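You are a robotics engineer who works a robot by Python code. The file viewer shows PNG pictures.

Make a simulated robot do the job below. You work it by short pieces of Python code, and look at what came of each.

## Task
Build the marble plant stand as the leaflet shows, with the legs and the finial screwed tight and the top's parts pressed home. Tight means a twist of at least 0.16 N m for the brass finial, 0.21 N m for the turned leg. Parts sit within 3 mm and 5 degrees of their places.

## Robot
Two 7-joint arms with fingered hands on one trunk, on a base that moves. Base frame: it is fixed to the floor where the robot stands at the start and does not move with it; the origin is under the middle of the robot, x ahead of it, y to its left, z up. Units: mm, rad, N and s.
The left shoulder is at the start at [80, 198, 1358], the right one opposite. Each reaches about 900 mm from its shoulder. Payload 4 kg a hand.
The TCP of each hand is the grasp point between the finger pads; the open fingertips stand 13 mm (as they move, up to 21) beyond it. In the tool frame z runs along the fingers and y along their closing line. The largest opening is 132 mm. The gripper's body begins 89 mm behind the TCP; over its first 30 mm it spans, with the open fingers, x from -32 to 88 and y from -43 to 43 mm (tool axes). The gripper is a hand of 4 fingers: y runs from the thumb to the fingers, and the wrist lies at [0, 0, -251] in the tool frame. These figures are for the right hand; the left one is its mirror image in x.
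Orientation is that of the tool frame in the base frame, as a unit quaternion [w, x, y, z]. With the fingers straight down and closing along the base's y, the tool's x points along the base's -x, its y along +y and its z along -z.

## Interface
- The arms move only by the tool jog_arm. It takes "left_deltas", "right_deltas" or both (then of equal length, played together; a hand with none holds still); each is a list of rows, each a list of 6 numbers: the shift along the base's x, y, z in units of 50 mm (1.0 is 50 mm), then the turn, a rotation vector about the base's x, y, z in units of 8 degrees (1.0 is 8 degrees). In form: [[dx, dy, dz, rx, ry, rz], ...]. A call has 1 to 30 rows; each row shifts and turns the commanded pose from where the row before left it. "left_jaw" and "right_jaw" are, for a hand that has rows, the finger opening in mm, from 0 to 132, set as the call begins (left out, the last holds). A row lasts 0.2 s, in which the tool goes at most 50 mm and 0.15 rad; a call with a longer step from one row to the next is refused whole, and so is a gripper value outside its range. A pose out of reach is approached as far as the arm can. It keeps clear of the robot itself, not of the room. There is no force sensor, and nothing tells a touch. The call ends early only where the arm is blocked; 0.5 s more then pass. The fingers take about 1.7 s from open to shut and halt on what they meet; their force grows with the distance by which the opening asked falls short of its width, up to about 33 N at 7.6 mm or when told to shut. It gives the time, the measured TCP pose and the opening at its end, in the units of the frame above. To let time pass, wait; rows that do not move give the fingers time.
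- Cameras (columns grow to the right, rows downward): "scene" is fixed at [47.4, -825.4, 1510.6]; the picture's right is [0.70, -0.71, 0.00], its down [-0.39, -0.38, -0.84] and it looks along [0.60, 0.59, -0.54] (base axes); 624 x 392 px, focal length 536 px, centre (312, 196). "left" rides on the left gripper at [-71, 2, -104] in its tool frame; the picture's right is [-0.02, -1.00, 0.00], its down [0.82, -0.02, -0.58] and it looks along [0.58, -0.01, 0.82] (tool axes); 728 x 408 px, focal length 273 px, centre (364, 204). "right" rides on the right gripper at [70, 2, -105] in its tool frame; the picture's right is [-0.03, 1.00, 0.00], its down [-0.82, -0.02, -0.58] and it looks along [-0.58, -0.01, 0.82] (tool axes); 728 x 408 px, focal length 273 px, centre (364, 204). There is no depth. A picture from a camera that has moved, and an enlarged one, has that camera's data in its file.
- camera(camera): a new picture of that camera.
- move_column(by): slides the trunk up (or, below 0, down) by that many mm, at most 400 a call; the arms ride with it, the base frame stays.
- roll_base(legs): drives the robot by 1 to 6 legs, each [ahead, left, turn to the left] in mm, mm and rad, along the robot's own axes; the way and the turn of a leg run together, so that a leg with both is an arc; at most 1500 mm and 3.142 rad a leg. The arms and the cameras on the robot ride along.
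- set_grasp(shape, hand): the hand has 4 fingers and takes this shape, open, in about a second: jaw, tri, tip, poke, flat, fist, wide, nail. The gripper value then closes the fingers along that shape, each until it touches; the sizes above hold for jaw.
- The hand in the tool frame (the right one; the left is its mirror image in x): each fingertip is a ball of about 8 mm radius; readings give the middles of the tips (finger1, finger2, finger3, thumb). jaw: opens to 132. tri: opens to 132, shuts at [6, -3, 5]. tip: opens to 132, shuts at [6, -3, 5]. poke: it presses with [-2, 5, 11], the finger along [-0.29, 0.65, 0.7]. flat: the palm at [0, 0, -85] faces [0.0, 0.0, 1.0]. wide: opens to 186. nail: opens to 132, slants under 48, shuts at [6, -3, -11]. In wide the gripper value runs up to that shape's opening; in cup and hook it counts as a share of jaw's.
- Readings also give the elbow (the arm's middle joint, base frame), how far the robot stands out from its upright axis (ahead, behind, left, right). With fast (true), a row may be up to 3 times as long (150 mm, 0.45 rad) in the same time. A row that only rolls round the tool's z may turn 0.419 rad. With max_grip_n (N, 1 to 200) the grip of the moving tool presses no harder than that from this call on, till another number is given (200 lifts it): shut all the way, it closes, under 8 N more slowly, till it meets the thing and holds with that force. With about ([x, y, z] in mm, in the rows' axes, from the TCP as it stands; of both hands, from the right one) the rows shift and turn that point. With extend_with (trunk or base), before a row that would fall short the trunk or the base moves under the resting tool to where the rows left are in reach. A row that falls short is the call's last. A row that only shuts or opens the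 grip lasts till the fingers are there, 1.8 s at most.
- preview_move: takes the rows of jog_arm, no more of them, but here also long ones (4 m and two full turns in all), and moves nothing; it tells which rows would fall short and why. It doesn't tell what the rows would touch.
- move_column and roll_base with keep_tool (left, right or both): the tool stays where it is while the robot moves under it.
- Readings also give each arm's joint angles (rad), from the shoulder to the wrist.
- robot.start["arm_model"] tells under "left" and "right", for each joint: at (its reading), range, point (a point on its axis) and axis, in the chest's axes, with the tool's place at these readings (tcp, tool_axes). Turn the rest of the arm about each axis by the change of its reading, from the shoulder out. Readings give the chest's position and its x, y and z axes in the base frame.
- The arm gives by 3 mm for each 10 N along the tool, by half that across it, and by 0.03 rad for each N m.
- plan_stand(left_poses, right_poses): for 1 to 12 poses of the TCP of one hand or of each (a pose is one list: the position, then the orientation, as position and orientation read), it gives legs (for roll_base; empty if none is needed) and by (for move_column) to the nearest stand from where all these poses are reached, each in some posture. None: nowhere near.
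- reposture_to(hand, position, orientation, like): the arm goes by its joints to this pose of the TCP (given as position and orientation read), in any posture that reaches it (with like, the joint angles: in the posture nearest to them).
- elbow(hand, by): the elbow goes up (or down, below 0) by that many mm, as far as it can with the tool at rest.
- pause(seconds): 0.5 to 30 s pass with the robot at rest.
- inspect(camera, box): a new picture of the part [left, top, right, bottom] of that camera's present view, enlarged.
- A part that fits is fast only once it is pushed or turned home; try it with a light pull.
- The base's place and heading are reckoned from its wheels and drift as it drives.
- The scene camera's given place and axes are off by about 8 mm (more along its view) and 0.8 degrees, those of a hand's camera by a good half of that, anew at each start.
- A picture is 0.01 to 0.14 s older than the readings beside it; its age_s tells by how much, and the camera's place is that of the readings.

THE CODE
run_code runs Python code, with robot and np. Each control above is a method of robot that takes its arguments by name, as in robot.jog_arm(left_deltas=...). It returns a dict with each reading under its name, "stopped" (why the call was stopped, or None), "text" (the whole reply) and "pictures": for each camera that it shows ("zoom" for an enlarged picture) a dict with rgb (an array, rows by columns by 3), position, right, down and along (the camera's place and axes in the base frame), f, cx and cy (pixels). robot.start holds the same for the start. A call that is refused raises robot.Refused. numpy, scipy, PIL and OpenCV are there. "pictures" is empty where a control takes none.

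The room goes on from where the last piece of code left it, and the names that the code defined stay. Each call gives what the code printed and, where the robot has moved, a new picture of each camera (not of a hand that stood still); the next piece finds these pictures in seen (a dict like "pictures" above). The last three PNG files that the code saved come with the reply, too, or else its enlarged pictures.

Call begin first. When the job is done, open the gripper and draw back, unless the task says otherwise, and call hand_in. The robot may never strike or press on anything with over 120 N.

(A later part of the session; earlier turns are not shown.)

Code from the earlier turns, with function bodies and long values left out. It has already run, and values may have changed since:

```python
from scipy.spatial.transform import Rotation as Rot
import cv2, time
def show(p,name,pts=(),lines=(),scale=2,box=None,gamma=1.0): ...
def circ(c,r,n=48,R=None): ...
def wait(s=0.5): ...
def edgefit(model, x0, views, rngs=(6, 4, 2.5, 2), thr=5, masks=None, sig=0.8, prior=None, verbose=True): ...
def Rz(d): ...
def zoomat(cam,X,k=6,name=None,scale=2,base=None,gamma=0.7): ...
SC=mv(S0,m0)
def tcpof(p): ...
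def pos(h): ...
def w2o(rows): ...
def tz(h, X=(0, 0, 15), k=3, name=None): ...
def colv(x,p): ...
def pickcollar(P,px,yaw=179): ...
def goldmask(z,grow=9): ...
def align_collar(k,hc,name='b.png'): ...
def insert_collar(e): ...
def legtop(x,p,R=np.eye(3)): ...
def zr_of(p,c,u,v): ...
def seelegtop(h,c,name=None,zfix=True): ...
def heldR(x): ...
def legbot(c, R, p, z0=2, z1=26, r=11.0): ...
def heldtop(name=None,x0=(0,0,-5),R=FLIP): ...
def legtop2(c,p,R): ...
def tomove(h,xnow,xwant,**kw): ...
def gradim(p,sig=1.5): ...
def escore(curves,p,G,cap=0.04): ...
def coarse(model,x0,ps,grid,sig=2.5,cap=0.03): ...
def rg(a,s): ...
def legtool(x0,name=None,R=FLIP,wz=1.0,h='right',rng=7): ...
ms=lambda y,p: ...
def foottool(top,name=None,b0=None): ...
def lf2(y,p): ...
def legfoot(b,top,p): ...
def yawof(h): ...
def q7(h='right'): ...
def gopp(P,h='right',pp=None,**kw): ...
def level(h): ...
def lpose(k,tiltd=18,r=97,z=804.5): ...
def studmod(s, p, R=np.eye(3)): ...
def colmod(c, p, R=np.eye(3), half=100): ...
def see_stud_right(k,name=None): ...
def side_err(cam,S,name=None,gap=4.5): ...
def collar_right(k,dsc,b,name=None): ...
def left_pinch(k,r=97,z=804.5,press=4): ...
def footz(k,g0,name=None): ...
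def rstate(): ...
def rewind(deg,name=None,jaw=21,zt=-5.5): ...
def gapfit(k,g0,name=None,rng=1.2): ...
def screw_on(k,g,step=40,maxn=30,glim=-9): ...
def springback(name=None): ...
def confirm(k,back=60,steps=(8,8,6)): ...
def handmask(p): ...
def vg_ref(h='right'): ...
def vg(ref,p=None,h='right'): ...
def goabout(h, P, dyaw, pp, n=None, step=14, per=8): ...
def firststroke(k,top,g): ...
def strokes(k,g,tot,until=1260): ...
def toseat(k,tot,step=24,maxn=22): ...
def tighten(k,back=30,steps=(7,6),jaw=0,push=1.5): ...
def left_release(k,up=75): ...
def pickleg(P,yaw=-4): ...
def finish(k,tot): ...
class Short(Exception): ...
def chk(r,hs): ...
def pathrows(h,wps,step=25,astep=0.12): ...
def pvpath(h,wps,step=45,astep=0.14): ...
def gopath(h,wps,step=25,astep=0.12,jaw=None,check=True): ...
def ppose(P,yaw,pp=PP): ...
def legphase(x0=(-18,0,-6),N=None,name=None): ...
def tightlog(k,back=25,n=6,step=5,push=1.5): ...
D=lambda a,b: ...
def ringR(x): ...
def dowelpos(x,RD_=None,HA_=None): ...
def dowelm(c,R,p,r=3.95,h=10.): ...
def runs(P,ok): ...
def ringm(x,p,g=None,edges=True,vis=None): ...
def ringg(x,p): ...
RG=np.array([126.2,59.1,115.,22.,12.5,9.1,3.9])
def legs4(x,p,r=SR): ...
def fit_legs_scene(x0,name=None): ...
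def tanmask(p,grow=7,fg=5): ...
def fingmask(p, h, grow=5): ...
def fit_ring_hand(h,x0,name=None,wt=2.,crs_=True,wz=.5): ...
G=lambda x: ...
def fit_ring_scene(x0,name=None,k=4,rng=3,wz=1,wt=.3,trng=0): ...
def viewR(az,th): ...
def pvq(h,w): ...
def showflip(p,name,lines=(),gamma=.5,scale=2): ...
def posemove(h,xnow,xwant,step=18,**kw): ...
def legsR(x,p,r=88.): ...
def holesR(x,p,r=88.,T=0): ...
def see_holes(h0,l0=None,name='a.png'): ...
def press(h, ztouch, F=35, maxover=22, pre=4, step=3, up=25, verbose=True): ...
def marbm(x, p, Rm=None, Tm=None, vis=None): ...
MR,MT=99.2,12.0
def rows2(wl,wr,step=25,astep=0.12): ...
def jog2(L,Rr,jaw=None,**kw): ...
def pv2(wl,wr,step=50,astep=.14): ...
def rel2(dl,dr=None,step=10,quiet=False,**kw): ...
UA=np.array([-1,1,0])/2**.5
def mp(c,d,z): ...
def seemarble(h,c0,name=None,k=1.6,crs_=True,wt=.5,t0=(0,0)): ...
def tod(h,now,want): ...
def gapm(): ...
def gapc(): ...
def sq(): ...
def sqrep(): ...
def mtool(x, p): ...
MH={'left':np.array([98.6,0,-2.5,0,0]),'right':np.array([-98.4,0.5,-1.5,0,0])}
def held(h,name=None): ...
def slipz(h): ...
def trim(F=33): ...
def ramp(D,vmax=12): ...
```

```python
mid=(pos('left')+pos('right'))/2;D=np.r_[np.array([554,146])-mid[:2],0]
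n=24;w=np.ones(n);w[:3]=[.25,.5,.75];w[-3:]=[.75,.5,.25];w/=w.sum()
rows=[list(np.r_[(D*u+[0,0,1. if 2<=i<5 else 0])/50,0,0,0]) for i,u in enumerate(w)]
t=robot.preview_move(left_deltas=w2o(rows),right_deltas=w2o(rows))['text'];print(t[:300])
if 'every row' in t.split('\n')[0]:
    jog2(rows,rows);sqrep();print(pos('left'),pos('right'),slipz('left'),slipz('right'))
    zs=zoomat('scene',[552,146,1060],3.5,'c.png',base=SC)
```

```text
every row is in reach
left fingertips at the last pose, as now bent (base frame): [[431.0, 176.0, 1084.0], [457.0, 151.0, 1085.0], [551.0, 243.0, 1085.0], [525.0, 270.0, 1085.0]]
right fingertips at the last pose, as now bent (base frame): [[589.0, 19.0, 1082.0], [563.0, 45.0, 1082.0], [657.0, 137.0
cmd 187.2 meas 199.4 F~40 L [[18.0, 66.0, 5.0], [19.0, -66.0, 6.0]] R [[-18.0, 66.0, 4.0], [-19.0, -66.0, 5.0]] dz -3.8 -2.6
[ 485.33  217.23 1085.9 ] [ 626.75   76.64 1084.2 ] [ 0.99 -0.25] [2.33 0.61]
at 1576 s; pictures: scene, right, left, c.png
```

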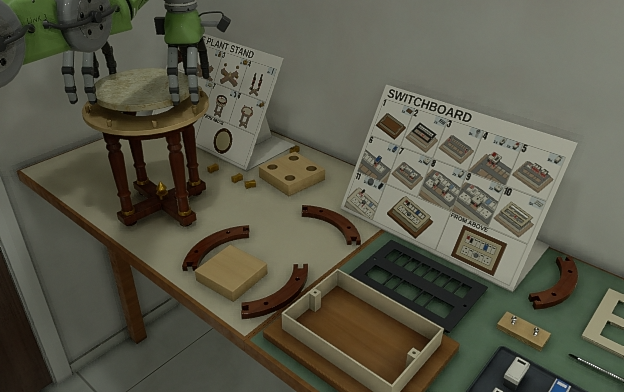

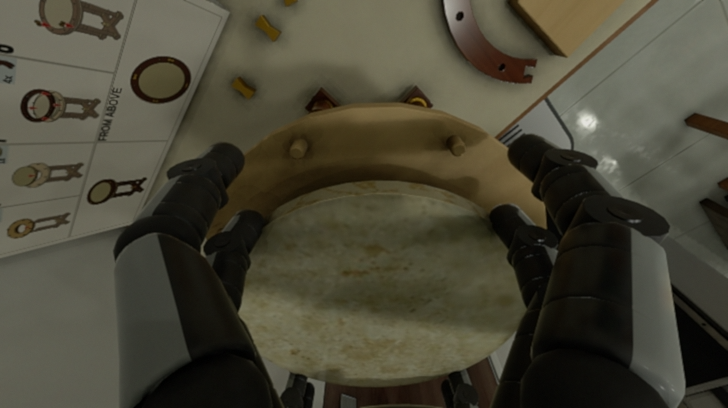

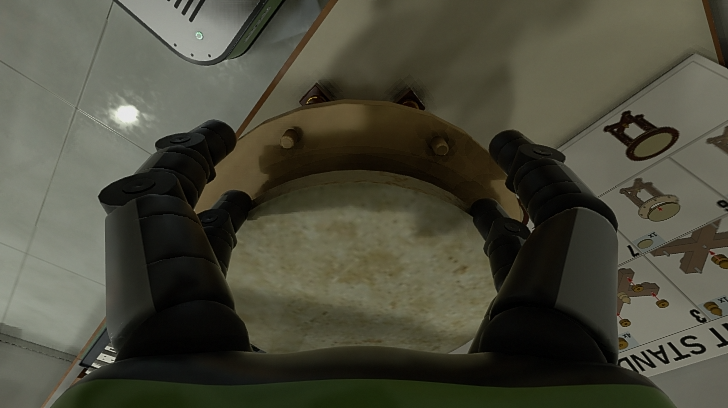

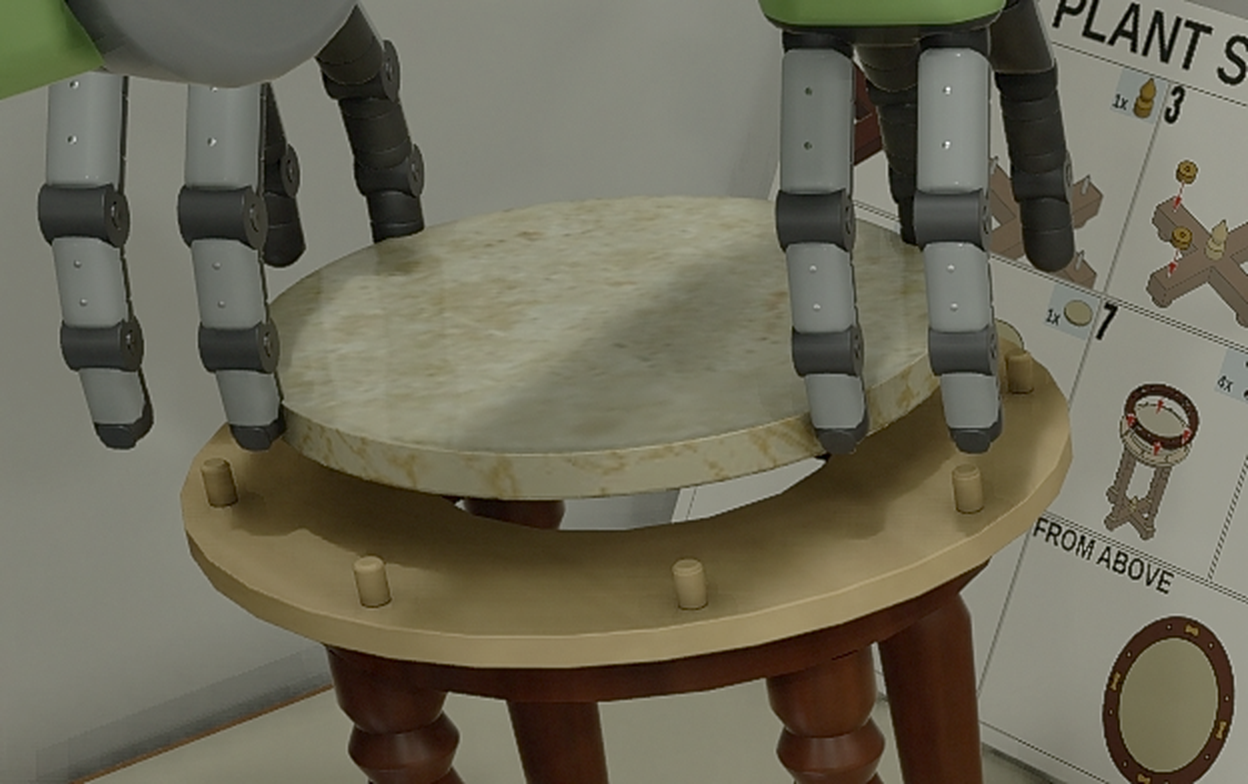

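```python
def darkm(z,thr=95,grow=7):
    a=z['rgb'].astype(float);g=(np.abs(a[...,0]-a[...,2])<0.09*a[...,0]+2)&(a.mean(2)<thr)
    g=cv2.morphologyEx(g.astype(np.uint8),cv2.MORPH_OPEN,np.ones((3,3),np.uint8));return 1-cv2.dilate(g,np.ones((grow,grow),np.uint8))
def ring_out(x,p,vis=None):
    o=ringm(x,p,vis=vis);nd=8*4
    return o[:nd]+[o[nd]]+[o[nd+2]]
def scene_both(z,xr0,m0,name=None,wz=2):
    mk=tanmask(z,9);xr0=np.array(xr0,float);m=lambda x,p:ring_out(x,p,vis=xr0)
    x=edgefit(m,xr0,[z],rngs=(5,3,2),thr=2.5,masks=[mk],prior=lambda x:np.r_[(x[2]-xr0[2])*wz,(x[4:6]-xr0[4:6])*2])
    m0=np.array(m0,float);mm_=lambda x,p:marbm(x,p,vis=m0);mk=darkm(z,70)
    y=coarse(mm_,m0,[z],{0:rg(4,1),1:rg(4,1)},sig=1.5)
    y=edgefit(mm_,y,[z],rngs=(5,3,2),thr=1.5,masks=[mk],prior=lambda y:np.r_[(y[2]-m0[2])*wz,y[3]*50,(y[4:6]-m0[4:6])*1])
    if name: show(z,name,lines=m(x,z)+mm_(y,z),gamma=.7)
    return x,y
xr=np.array([552.5,146.5,1042.8,-.8,-.3,-.1])
xa,ya=scene_both(zs,xr,[553,146,1081,0,-.3,0],'a.png');d=xa[:2]-ya[:2];print(d)
if np.linalg.norm(d)<6:
    ramp(np.r_[d,-20],vmax=5);wait(.5);sqrep();print(pos('left'),pos('right'),slipz('left'),slipz('right'))
    zs=zoomat('scene',[552,146,1050],3.5,None,base=SC)
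    zl=tz('left',[0,0,15],1.8);zr=tz('right',[0,0,15],1.8)
    show(zl[0],'b.png',gamma=.6);show(zr[0],'c.png',gamma=.6)
```

```text
fit [ 552.35  144.91 1043.82   -0.69   -0.4    -0.06] n 244 med 0.31
fit [ 549.5   142.4  1085.51   -0.     -0.23    0.62] n 154 med 0.39
[2.84 2.51]
cmd 187.2 meas 198.4 F~37 L [[18.0, 66.0, 5.0], [19.0, -66.0, 6.0]] R [[-18.0, 66.0, 4.0], [-19.0, -66.0, 5.0]] dz -5.5 -3.0
[ 488.51  220.65 1064.2 ] [ 629.02   80.56 1063.8 ] [ 1.1  -0.34] [2.62 0.36]
at 1578 s; pictures: scene, right, left, a.png, b.png, c.png
```

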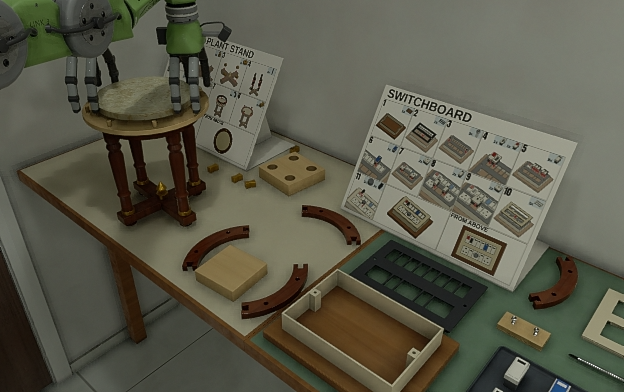

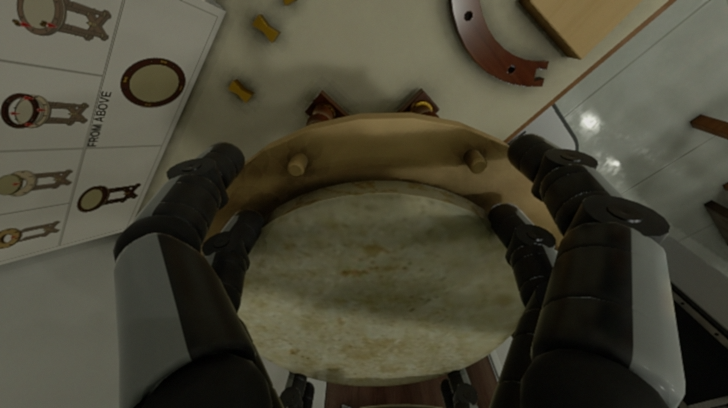

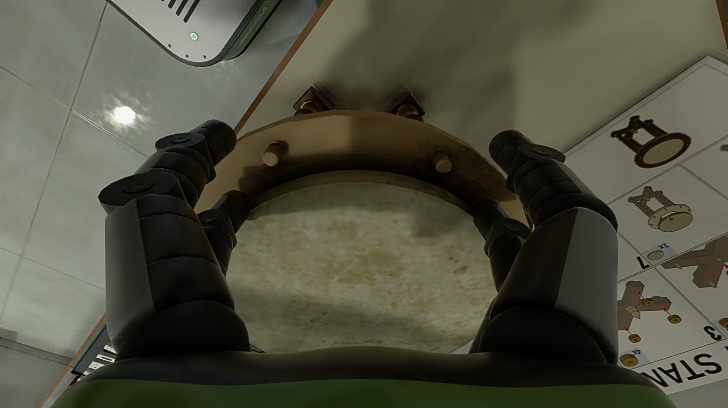

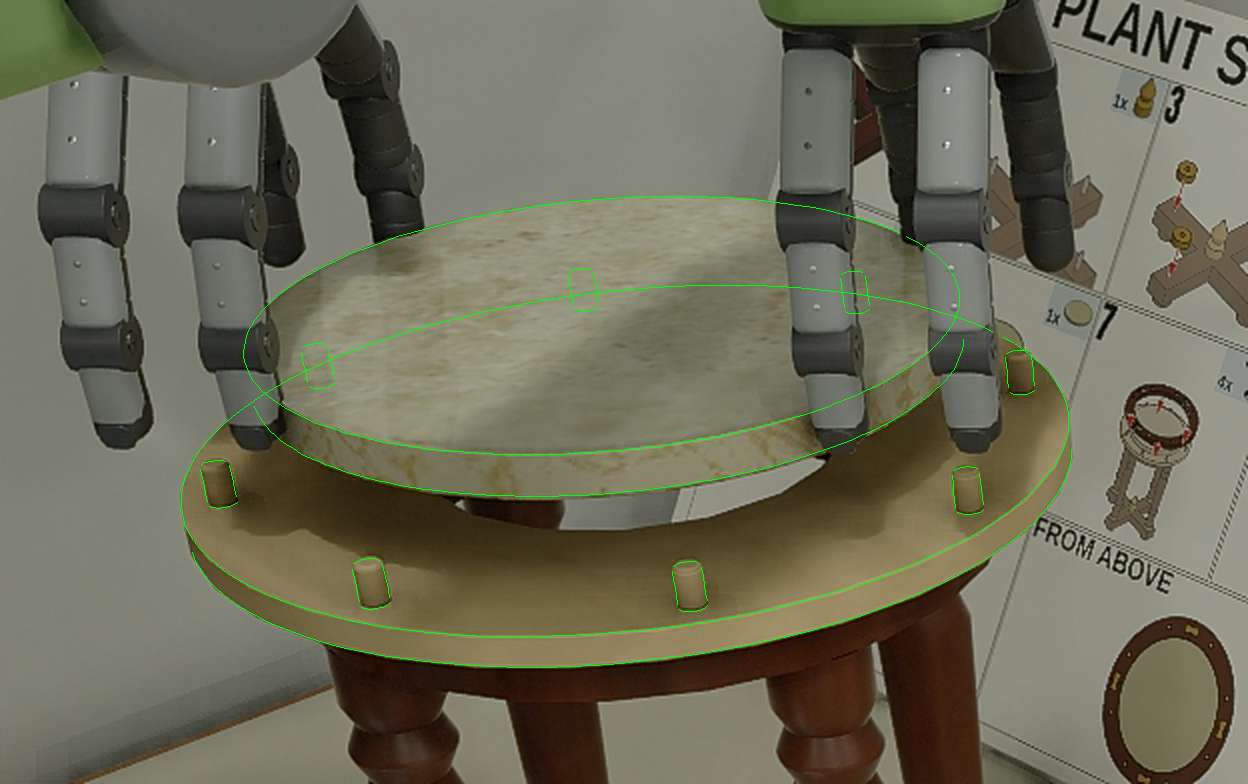

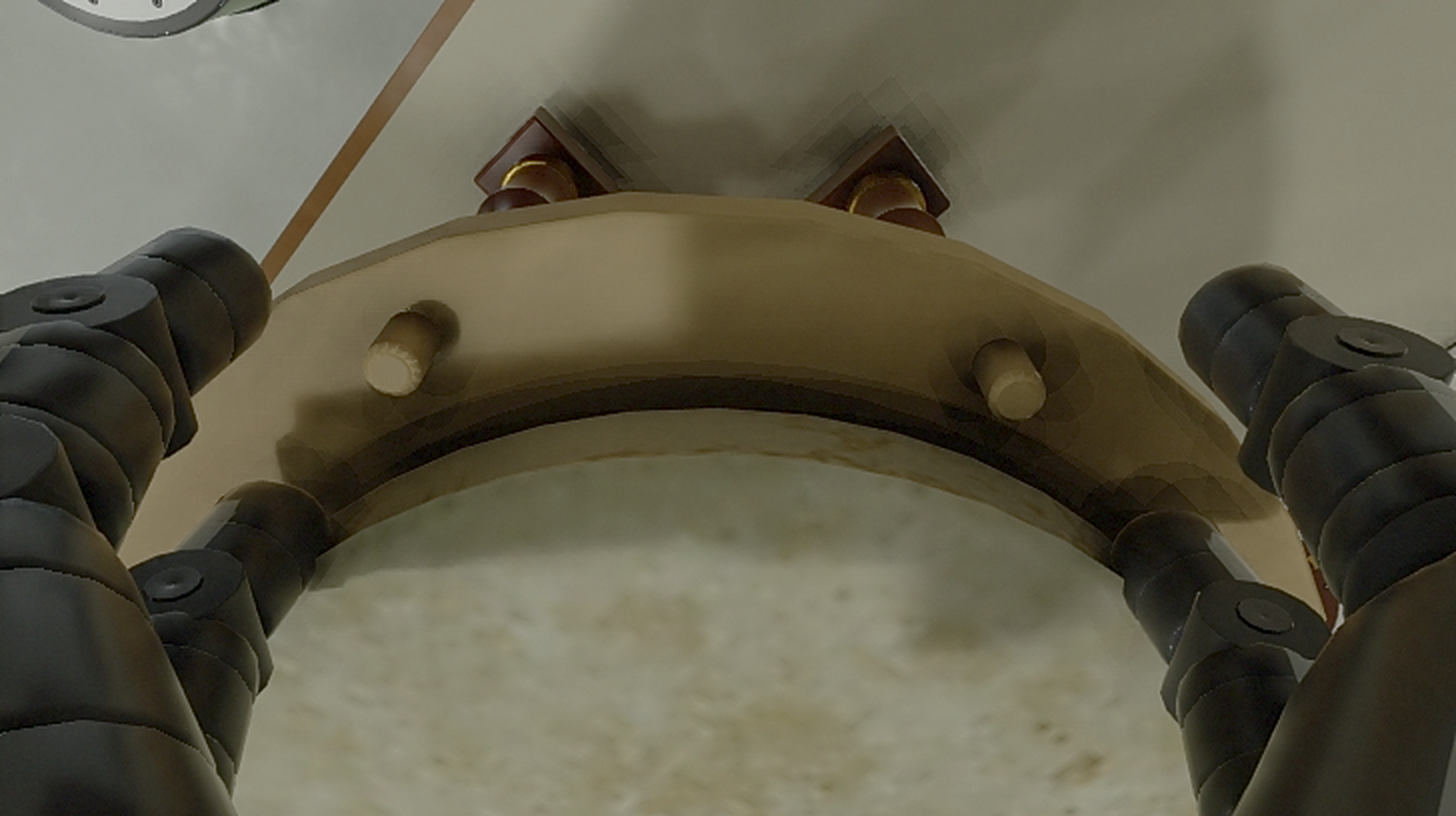

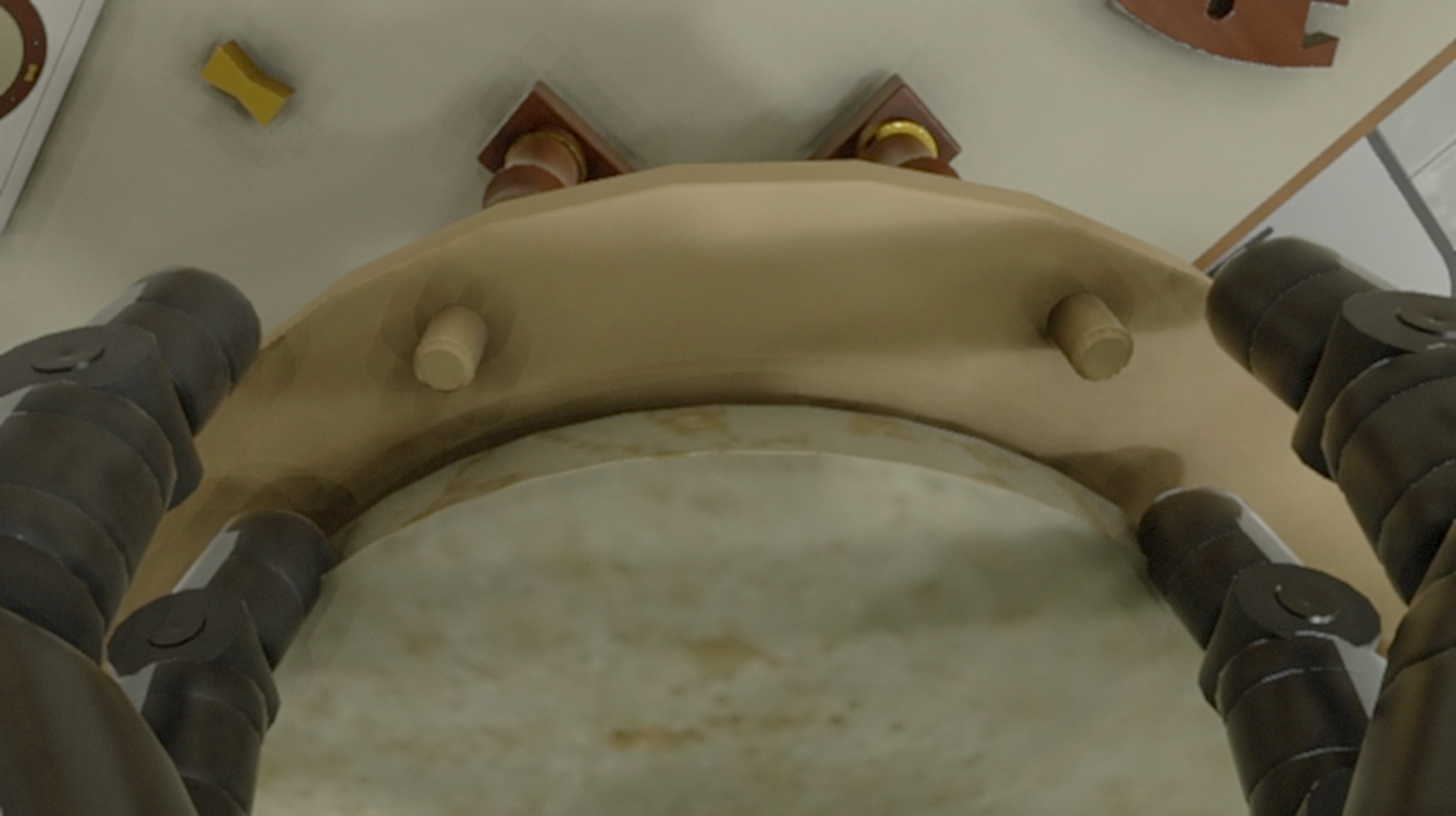

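```python
def ring_near(x,p,vis):
    R=ringR(x);D=dowelpos(x,RG[2],RG[3]);D0=dowelpos(vis,RG[2],RG[3]);idx=np.argsort(np.linalg.norm(D0-p['position'],axis=1))[:2];out=[]
    for i in idx:
        out+=dowelm(D[i],R,p,h=RG[4],r=RG[6]);out.append(circ(D[i]+R@[0,0,RG[4]],2.9,14,R))
    return out
def offs(zs_,name=('a.png','b.png'),xr0=None):
    res={}
    for (h,(z,t)),nm in zip(zs_.items(),name):
        s=1 if h=='left' else -1;tp,tR=tcpof(z);mk=fingmask(z,h,3)
        x0=np.array([555,147,1043.8,-.8,0,0]) if xr0 is None else np.array(xr0);m=lambda x,p:ring_near(x,p,x0)
        x=coarse(m,x0,[z],{0:rg(6,1),1:rg(6,1),2:rg(2,2)},sig=1.2)
        x=edgefit(m,x,[z],rngs=(4,3,2,2),thr=1.5,masks=[mk],prior=lambda x:np.r_[(x[2]-1043.8)*.5,(x[3]+.8)*8,x[4:6]*20],verbose=False)
        def mm_(y,p):
            c=np.array([s*98.5,y[1],y[0]]);a=np.radians(np.linspace(-30,30,70));U=np.c_[-s*np.cos(a),np.sin(a),0*a];tl=np.c_[0*a,0*a,U[:,1]*MR*np.radians(y[2])]
            return [c+MR*U+tl,c+MR*U+tl+[0,0,MT]]
        y=coarse(mm_,[1.5,0,0],[t],{0:rg(3,.5)},sig=1.2);y=edgefit(mm_,y,[t],rngs=(3,2),thr=1.5,masks=[mk],prior=lambda y:[y[1]*3],verbose=False)
        c=tp+tR.apply([s*16,y[1],y[0]]);u=tR.apply([s*82.5,0,0]);c[:2]+=u[:2]
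        d=x[:2]-c[:2];print(h,'ring',x.round(2),'marble',c.round(1),y.round(2),'ring-marble',d.round(2),'along %.2f across %.2f gap %.1f'%(d@UA[:2],d@[.707,.707],c[2]-12-x[2]))
        res[h]=d
        if nm: show(z,nm,lines=m(x,z)+[tp+tR.apply(L) for L in mm_(y,t)],gamma=.6)
    return res
res=offs({'left':zl,'right':zr})
xa,ya=scene_both(zs,[552.35,144.9,1043.8,-.7,-.4,-.06],[552.4,145,1062,0,-.3,0.4],'c.png',wz=4);print(xa[:2]-ya[:2])
```

```text
left ring [ 556.61  145.53 1042.97   -0.59   -0.     -0.  ] marble [ 558.4  149.8 1063. ] [ 0.99  0.   -0.27] ring-marble [-1.83 -4.29] along -1.74 across -4.32 gap 8.0
right ring [ 555.47  143.18 1044.02   -0.63    0.     -0.  ] marble [ 557.1  148.  1061.9] [2.55 0.01 0.29] ring-marble [-1.6  -4.82] along -2.28 across -4.54 gap 5.8
fit [ 552.28  144.57 1043.88   -0.73   -0.48   -0.03] n 226 med 0.27
fit [ 555.31  151.55 1061.98    0.      0.23    0.33] n 166 med 0.25
[-3.03 -6.98]
at 1578 s; pictures: a.png, b.png, c.png
```

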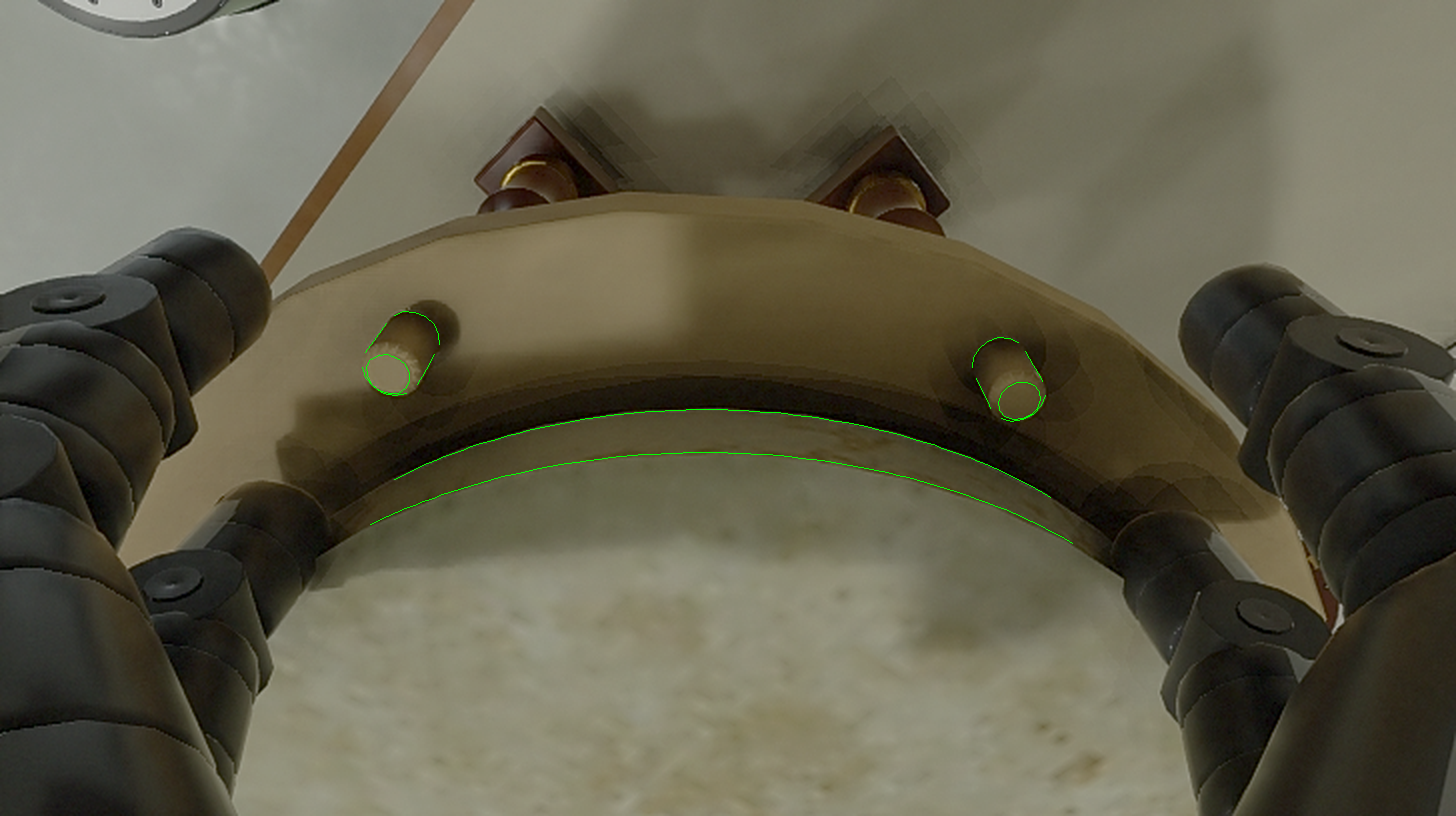

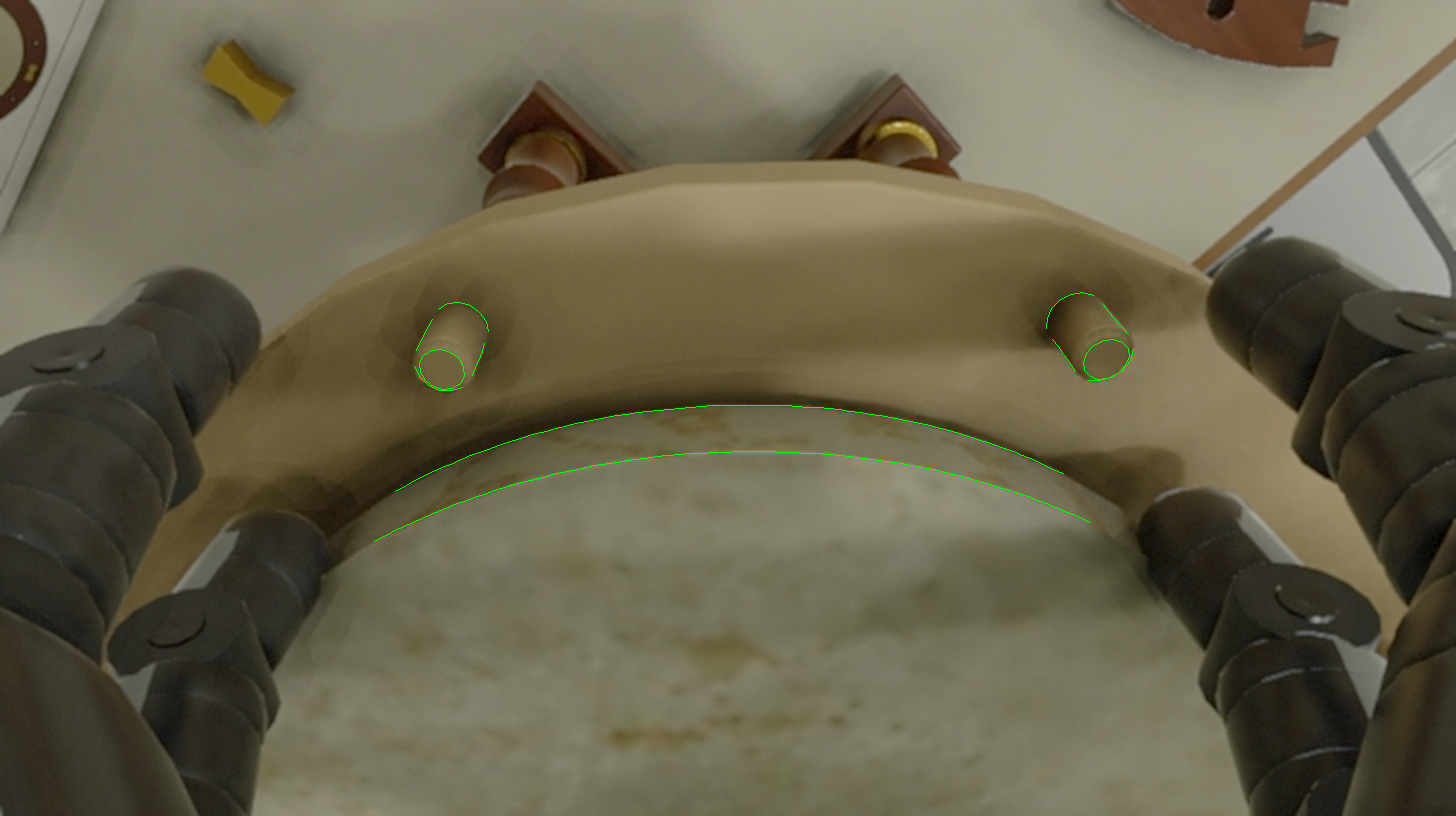

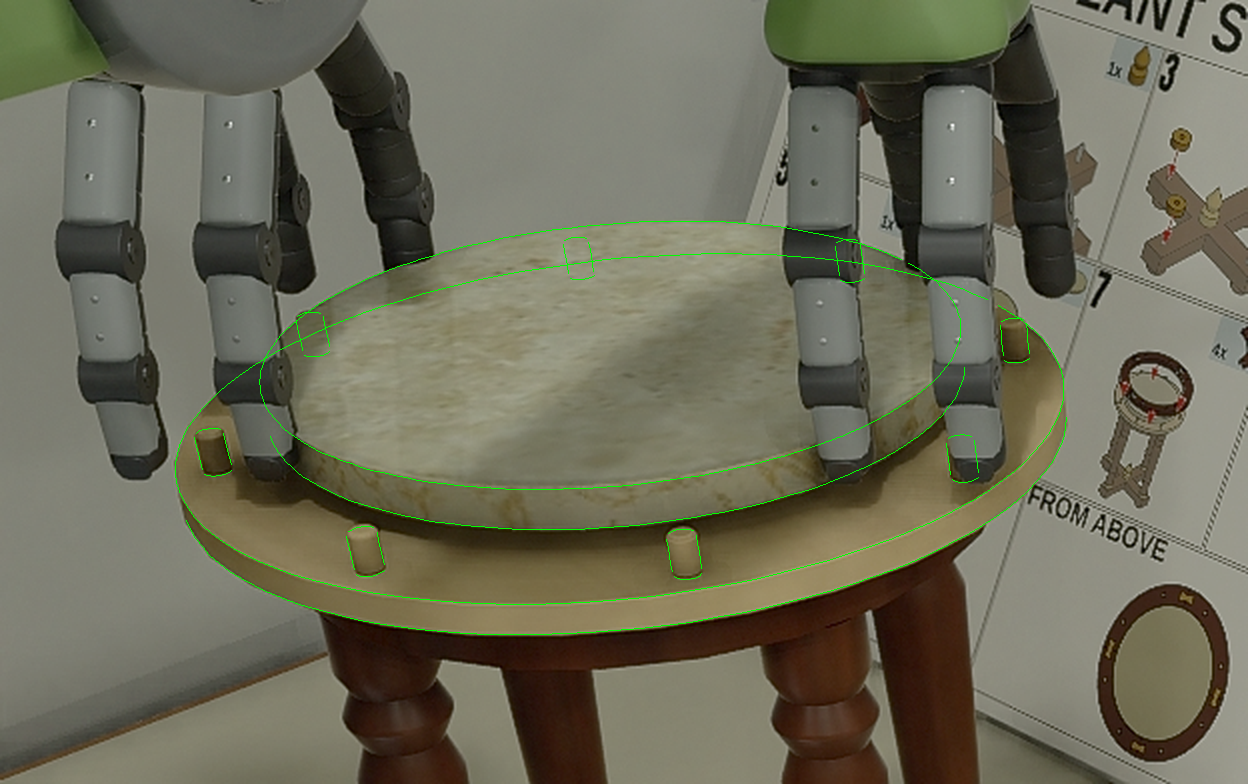

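```python
d=(res['left']+res['right'])/2
rel2(np.r_[d,-5.3],np.r_[d,-3.3],step=2,quiet=True);wait(.5);sqrep()
zl=tz('left',[0,0,15],1.8);zr=tz('right',[0,0,15],1.8)
res=offs({'left':zl,'right':zr},xr0=[556,144.4,1043.6,-.7,0,0])
```

```text
cmd 187.2 meas 195.5 F~27 L [[18.0, 66.0, 5.0], [18.0, -66.0, 5.0]] R [[-18.0, 66.0, 4.0], [-19.0, -66.0, 5.0]] dz -3.8 -2.6
left ring [ 556.55  144.87 1043.56   -0.44    0.      0.  ] marble [ 557.2  145.4 1059.8] [0.67 0.01 0.71] ring-marble [-0.68 -0.56] along 0.09 across -0.88 gap 4.2
right ring [ 556.06  144.22 1043.15   -0.61    0.      0.  ] marble [ 556.   144.6 1057.4] [2.76 0.01 0.12] ring-marble [ 0.1  -0.41] along -0.36 across -0.22 gap 2.2
at 1580 s; pictures: scene, right, left, a.png, b.png
```

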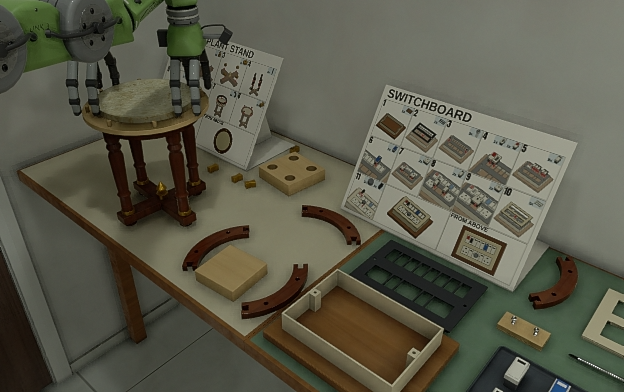

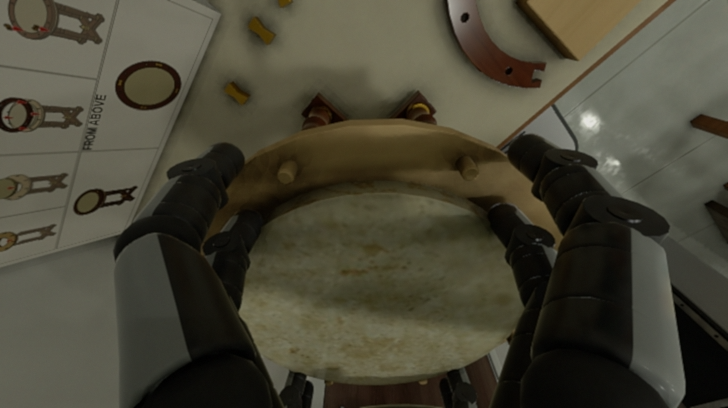

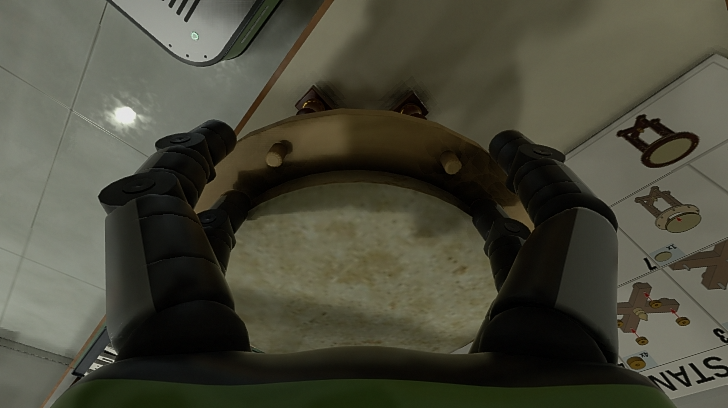

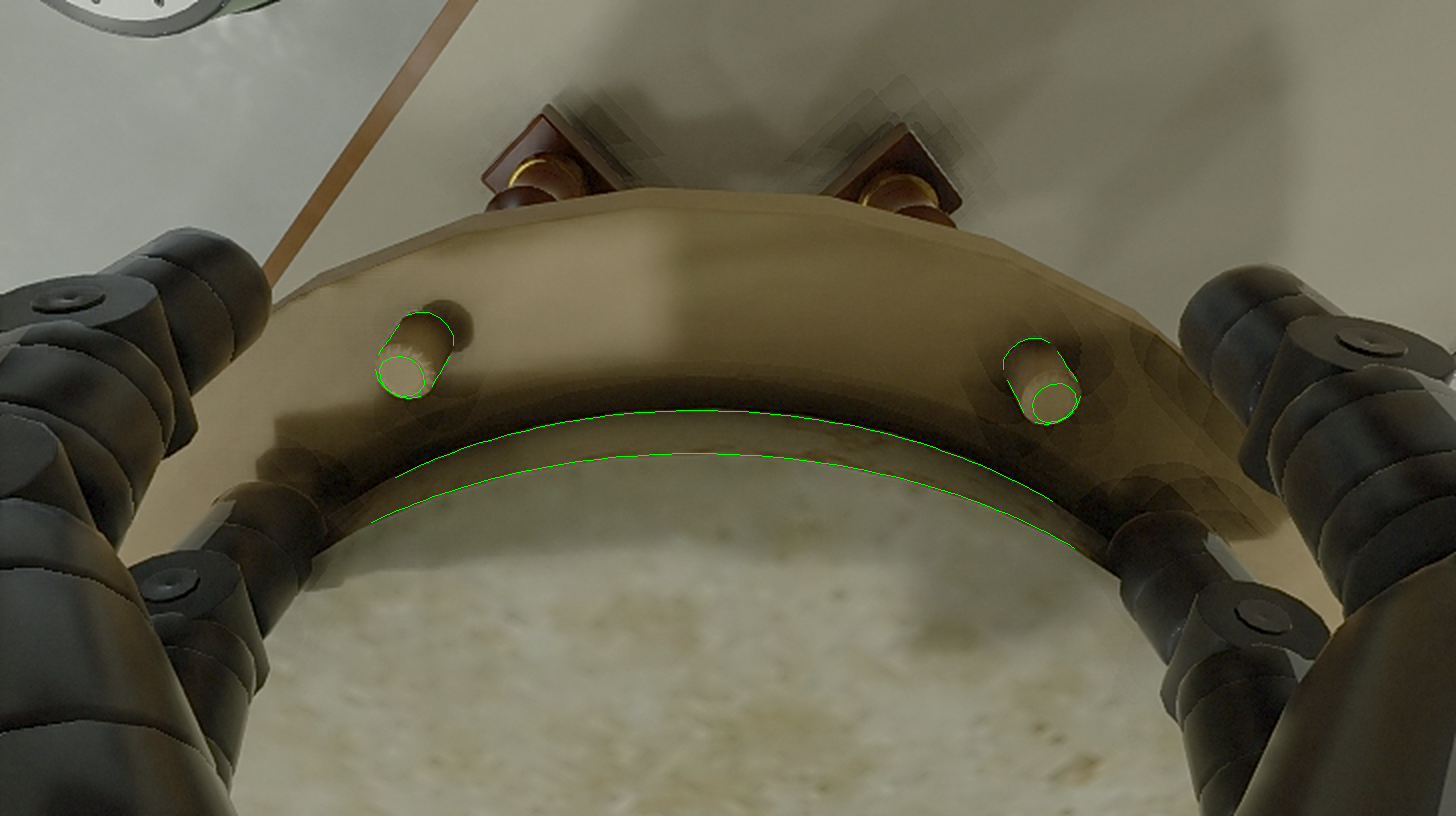

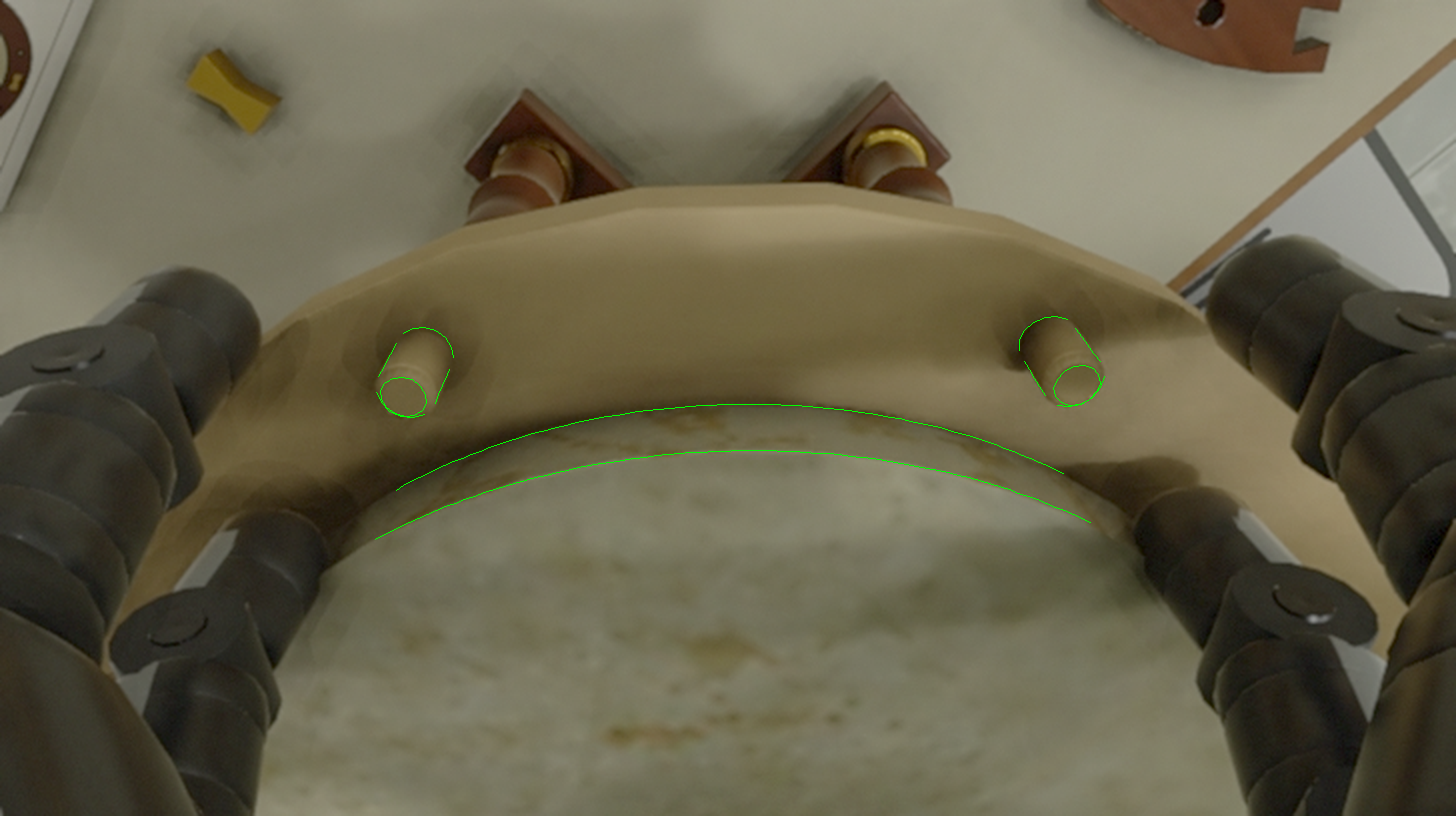

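```python
d=(res['left']+res['right'])/2
rel2(np.r_[d,-3.6],np.r_[d,-1.6],step=1,quiet=True);wait(.5);sqrep()
zl=tz('left',[0,0,15],1.8);zr=tz('right',[0,0,15],1.8)
res=offs({'left':zl,'right':zr},xr0=[556,144.4,1043.6,-.6,0,0])
```

```text
cmd 187.2 meas 197.6 F~34 L [[18.0, 66.0, 5.0], [18.0, -66.0, 6.0]] R [[-18.0, 66.0, 4.0], [-19.0, -66.0, 5.0]] dz -2.5 -2.9
left ring [ 557.16  145.3  1042.51   -0.67   -0.      0.  ] marble [ 557.5  145.1 1056.5] [0.75 0.01 0.08] ring-marble [-0.31  0.15] along 0.32 across -0.11 gap 2.0
right ring [ 557.11  145.07 1043.3    -0.68   -0.      0.  ] marble [ 557.  145. 1057.] [ 2.31 -0.01  0.36] ring-marble [0.11 0.09] along -0.01 across 0.15 gap 1.7
at 1582 s; pictures: scene, a.png, b.png
```

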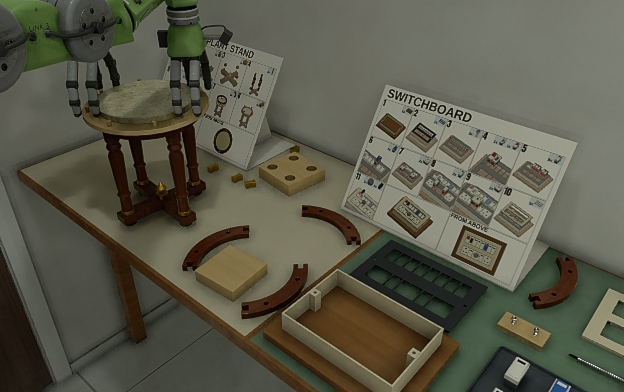

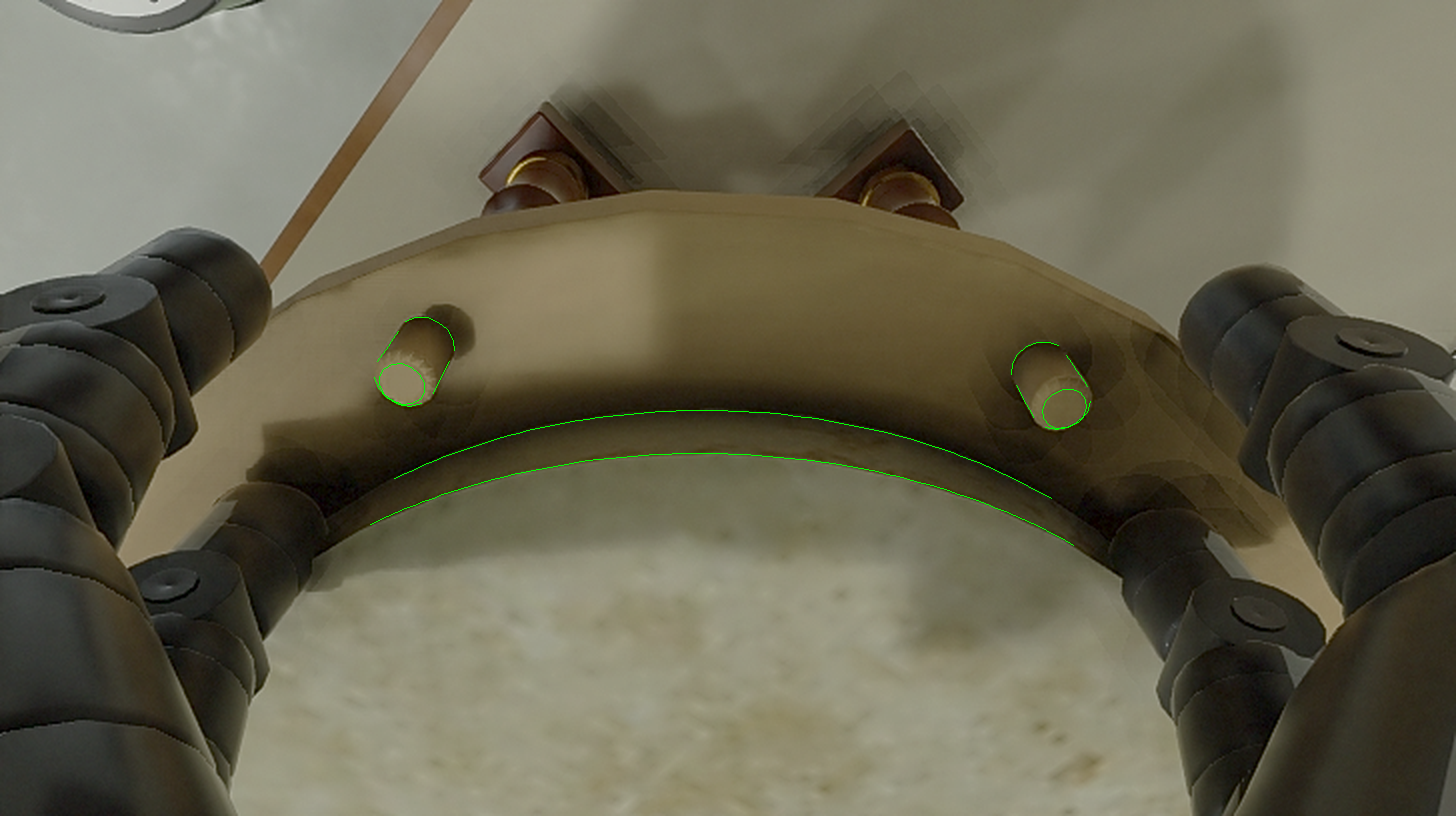

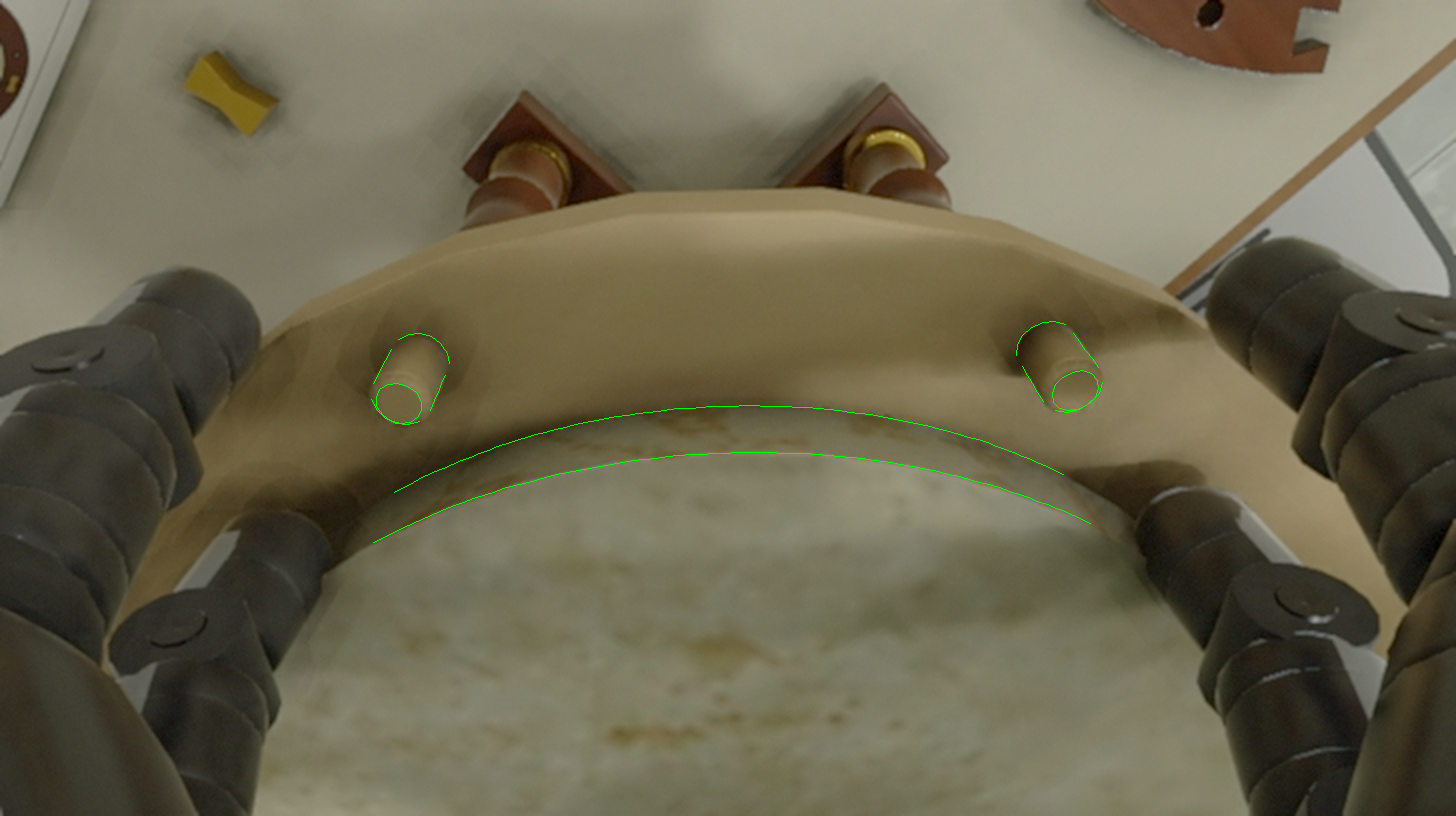

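```python
rel2(np.r_[0,0,-1.5],np.r_[0,0,-2.0],step=.7,quiet=True);wait(.5);sqrep()
zl=tz('left',[0,0,15],1.8);zr=tz('right',[0,0,15],1.8);res=offs({'left':zl,'right':zr},name=(None,None),xr0=[557,145,1043.3,-.6,0,0])
rel2(5*UA+[0,0,-.5],-5*UA+[0,0,0.5],step=.7,quiet=True);wait(.5);sqrep()
rel2(5*UA+[0,0,2],-5*UA+[0,0,3],step=1,quiet=True);sqrep()
rel2(1*UA+[0,0,30],-1*UA+[0,0,30],step=6);wait(.5)
zs=zoomat('scene',[552,146,1050],3.5,None,base=SC)
xa,ya=scene_both(zs,[552.3,144.8,1043.8,-.7,-.4,-.06],[552.4,145,1055.8,0,-.4,0],'c.png',wz=4);print(xa[:3]-ya[:3])
```

```text
cmd 187.2 meas 197.4 F~34 L [[18.0, 66.0, 5.0], [18.0, -66.0, 5.0]] R [[-18.0, 66.0, 4.0], [-19.0, -66.0, 5.0]] dz -1.3 -1.3
left ring [ 557.39  146.59 1042.92   -0.64    0.     -0.  ] marble [ 557.5  146.2 1056.9] [ 0.23 -0.   -0.05] ring-marble [-0.15  0.39] along 0.38 across 0.17 gap 1.9
right ring [ 557.05  145.04 1043.23   -0.66    0.      0.  ] marble [ 557.  145. 1057.] [1.96 0.02 0.42] ring-marble [-0.    0.02] along 0.01 across 0.01 gap 1.7
cmd 197.2 meas 199.0 F~6 L [[19.0, 66.0, 6.0], [18.0, -66.0, 5.0]] R [[-18.0, 66.0, 6.0], [-18.0, -65.0, 5.0]] dz -0.7 -1.2
cmd 207.2 meas 205.8 F~-5 L [[18.0, 63.0, 6.0], [18.0, -62.0, 5.0]] R [[-18.0, 63.0, 5.0], [-19.0, -62.0, 6.0]] dz -0.8 -1.3
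left pos [ 481.42  218.61 1089.5 ] err [-0.44  0.91 -1.32] rerr [-0.13 -0.32  0.05] w 115.5 q [ 0.05 -0.4   1.63  0.8   1.96  2.73 -0.44]
right pos [ 629.68   71.06 1094.5 ] err [-0.5   0.9   1.11] rerr [ 0.   -0.    0.05] w 114.3 q [-0.46  0.9   0.43  0.51  2.3   2.3  -1.17]
fit [ 552.34  144.91 1043.84   -0.7    -0.4    -0.09] n 265 med 0.27
fit [ 553.24  146.04 1057.03    0.     -0.32   -0.  ] n 209 med 0.28
[ -0.9   -1.13 -13.19]
at 1590 s; pictures: scene, right, left, c.png
```

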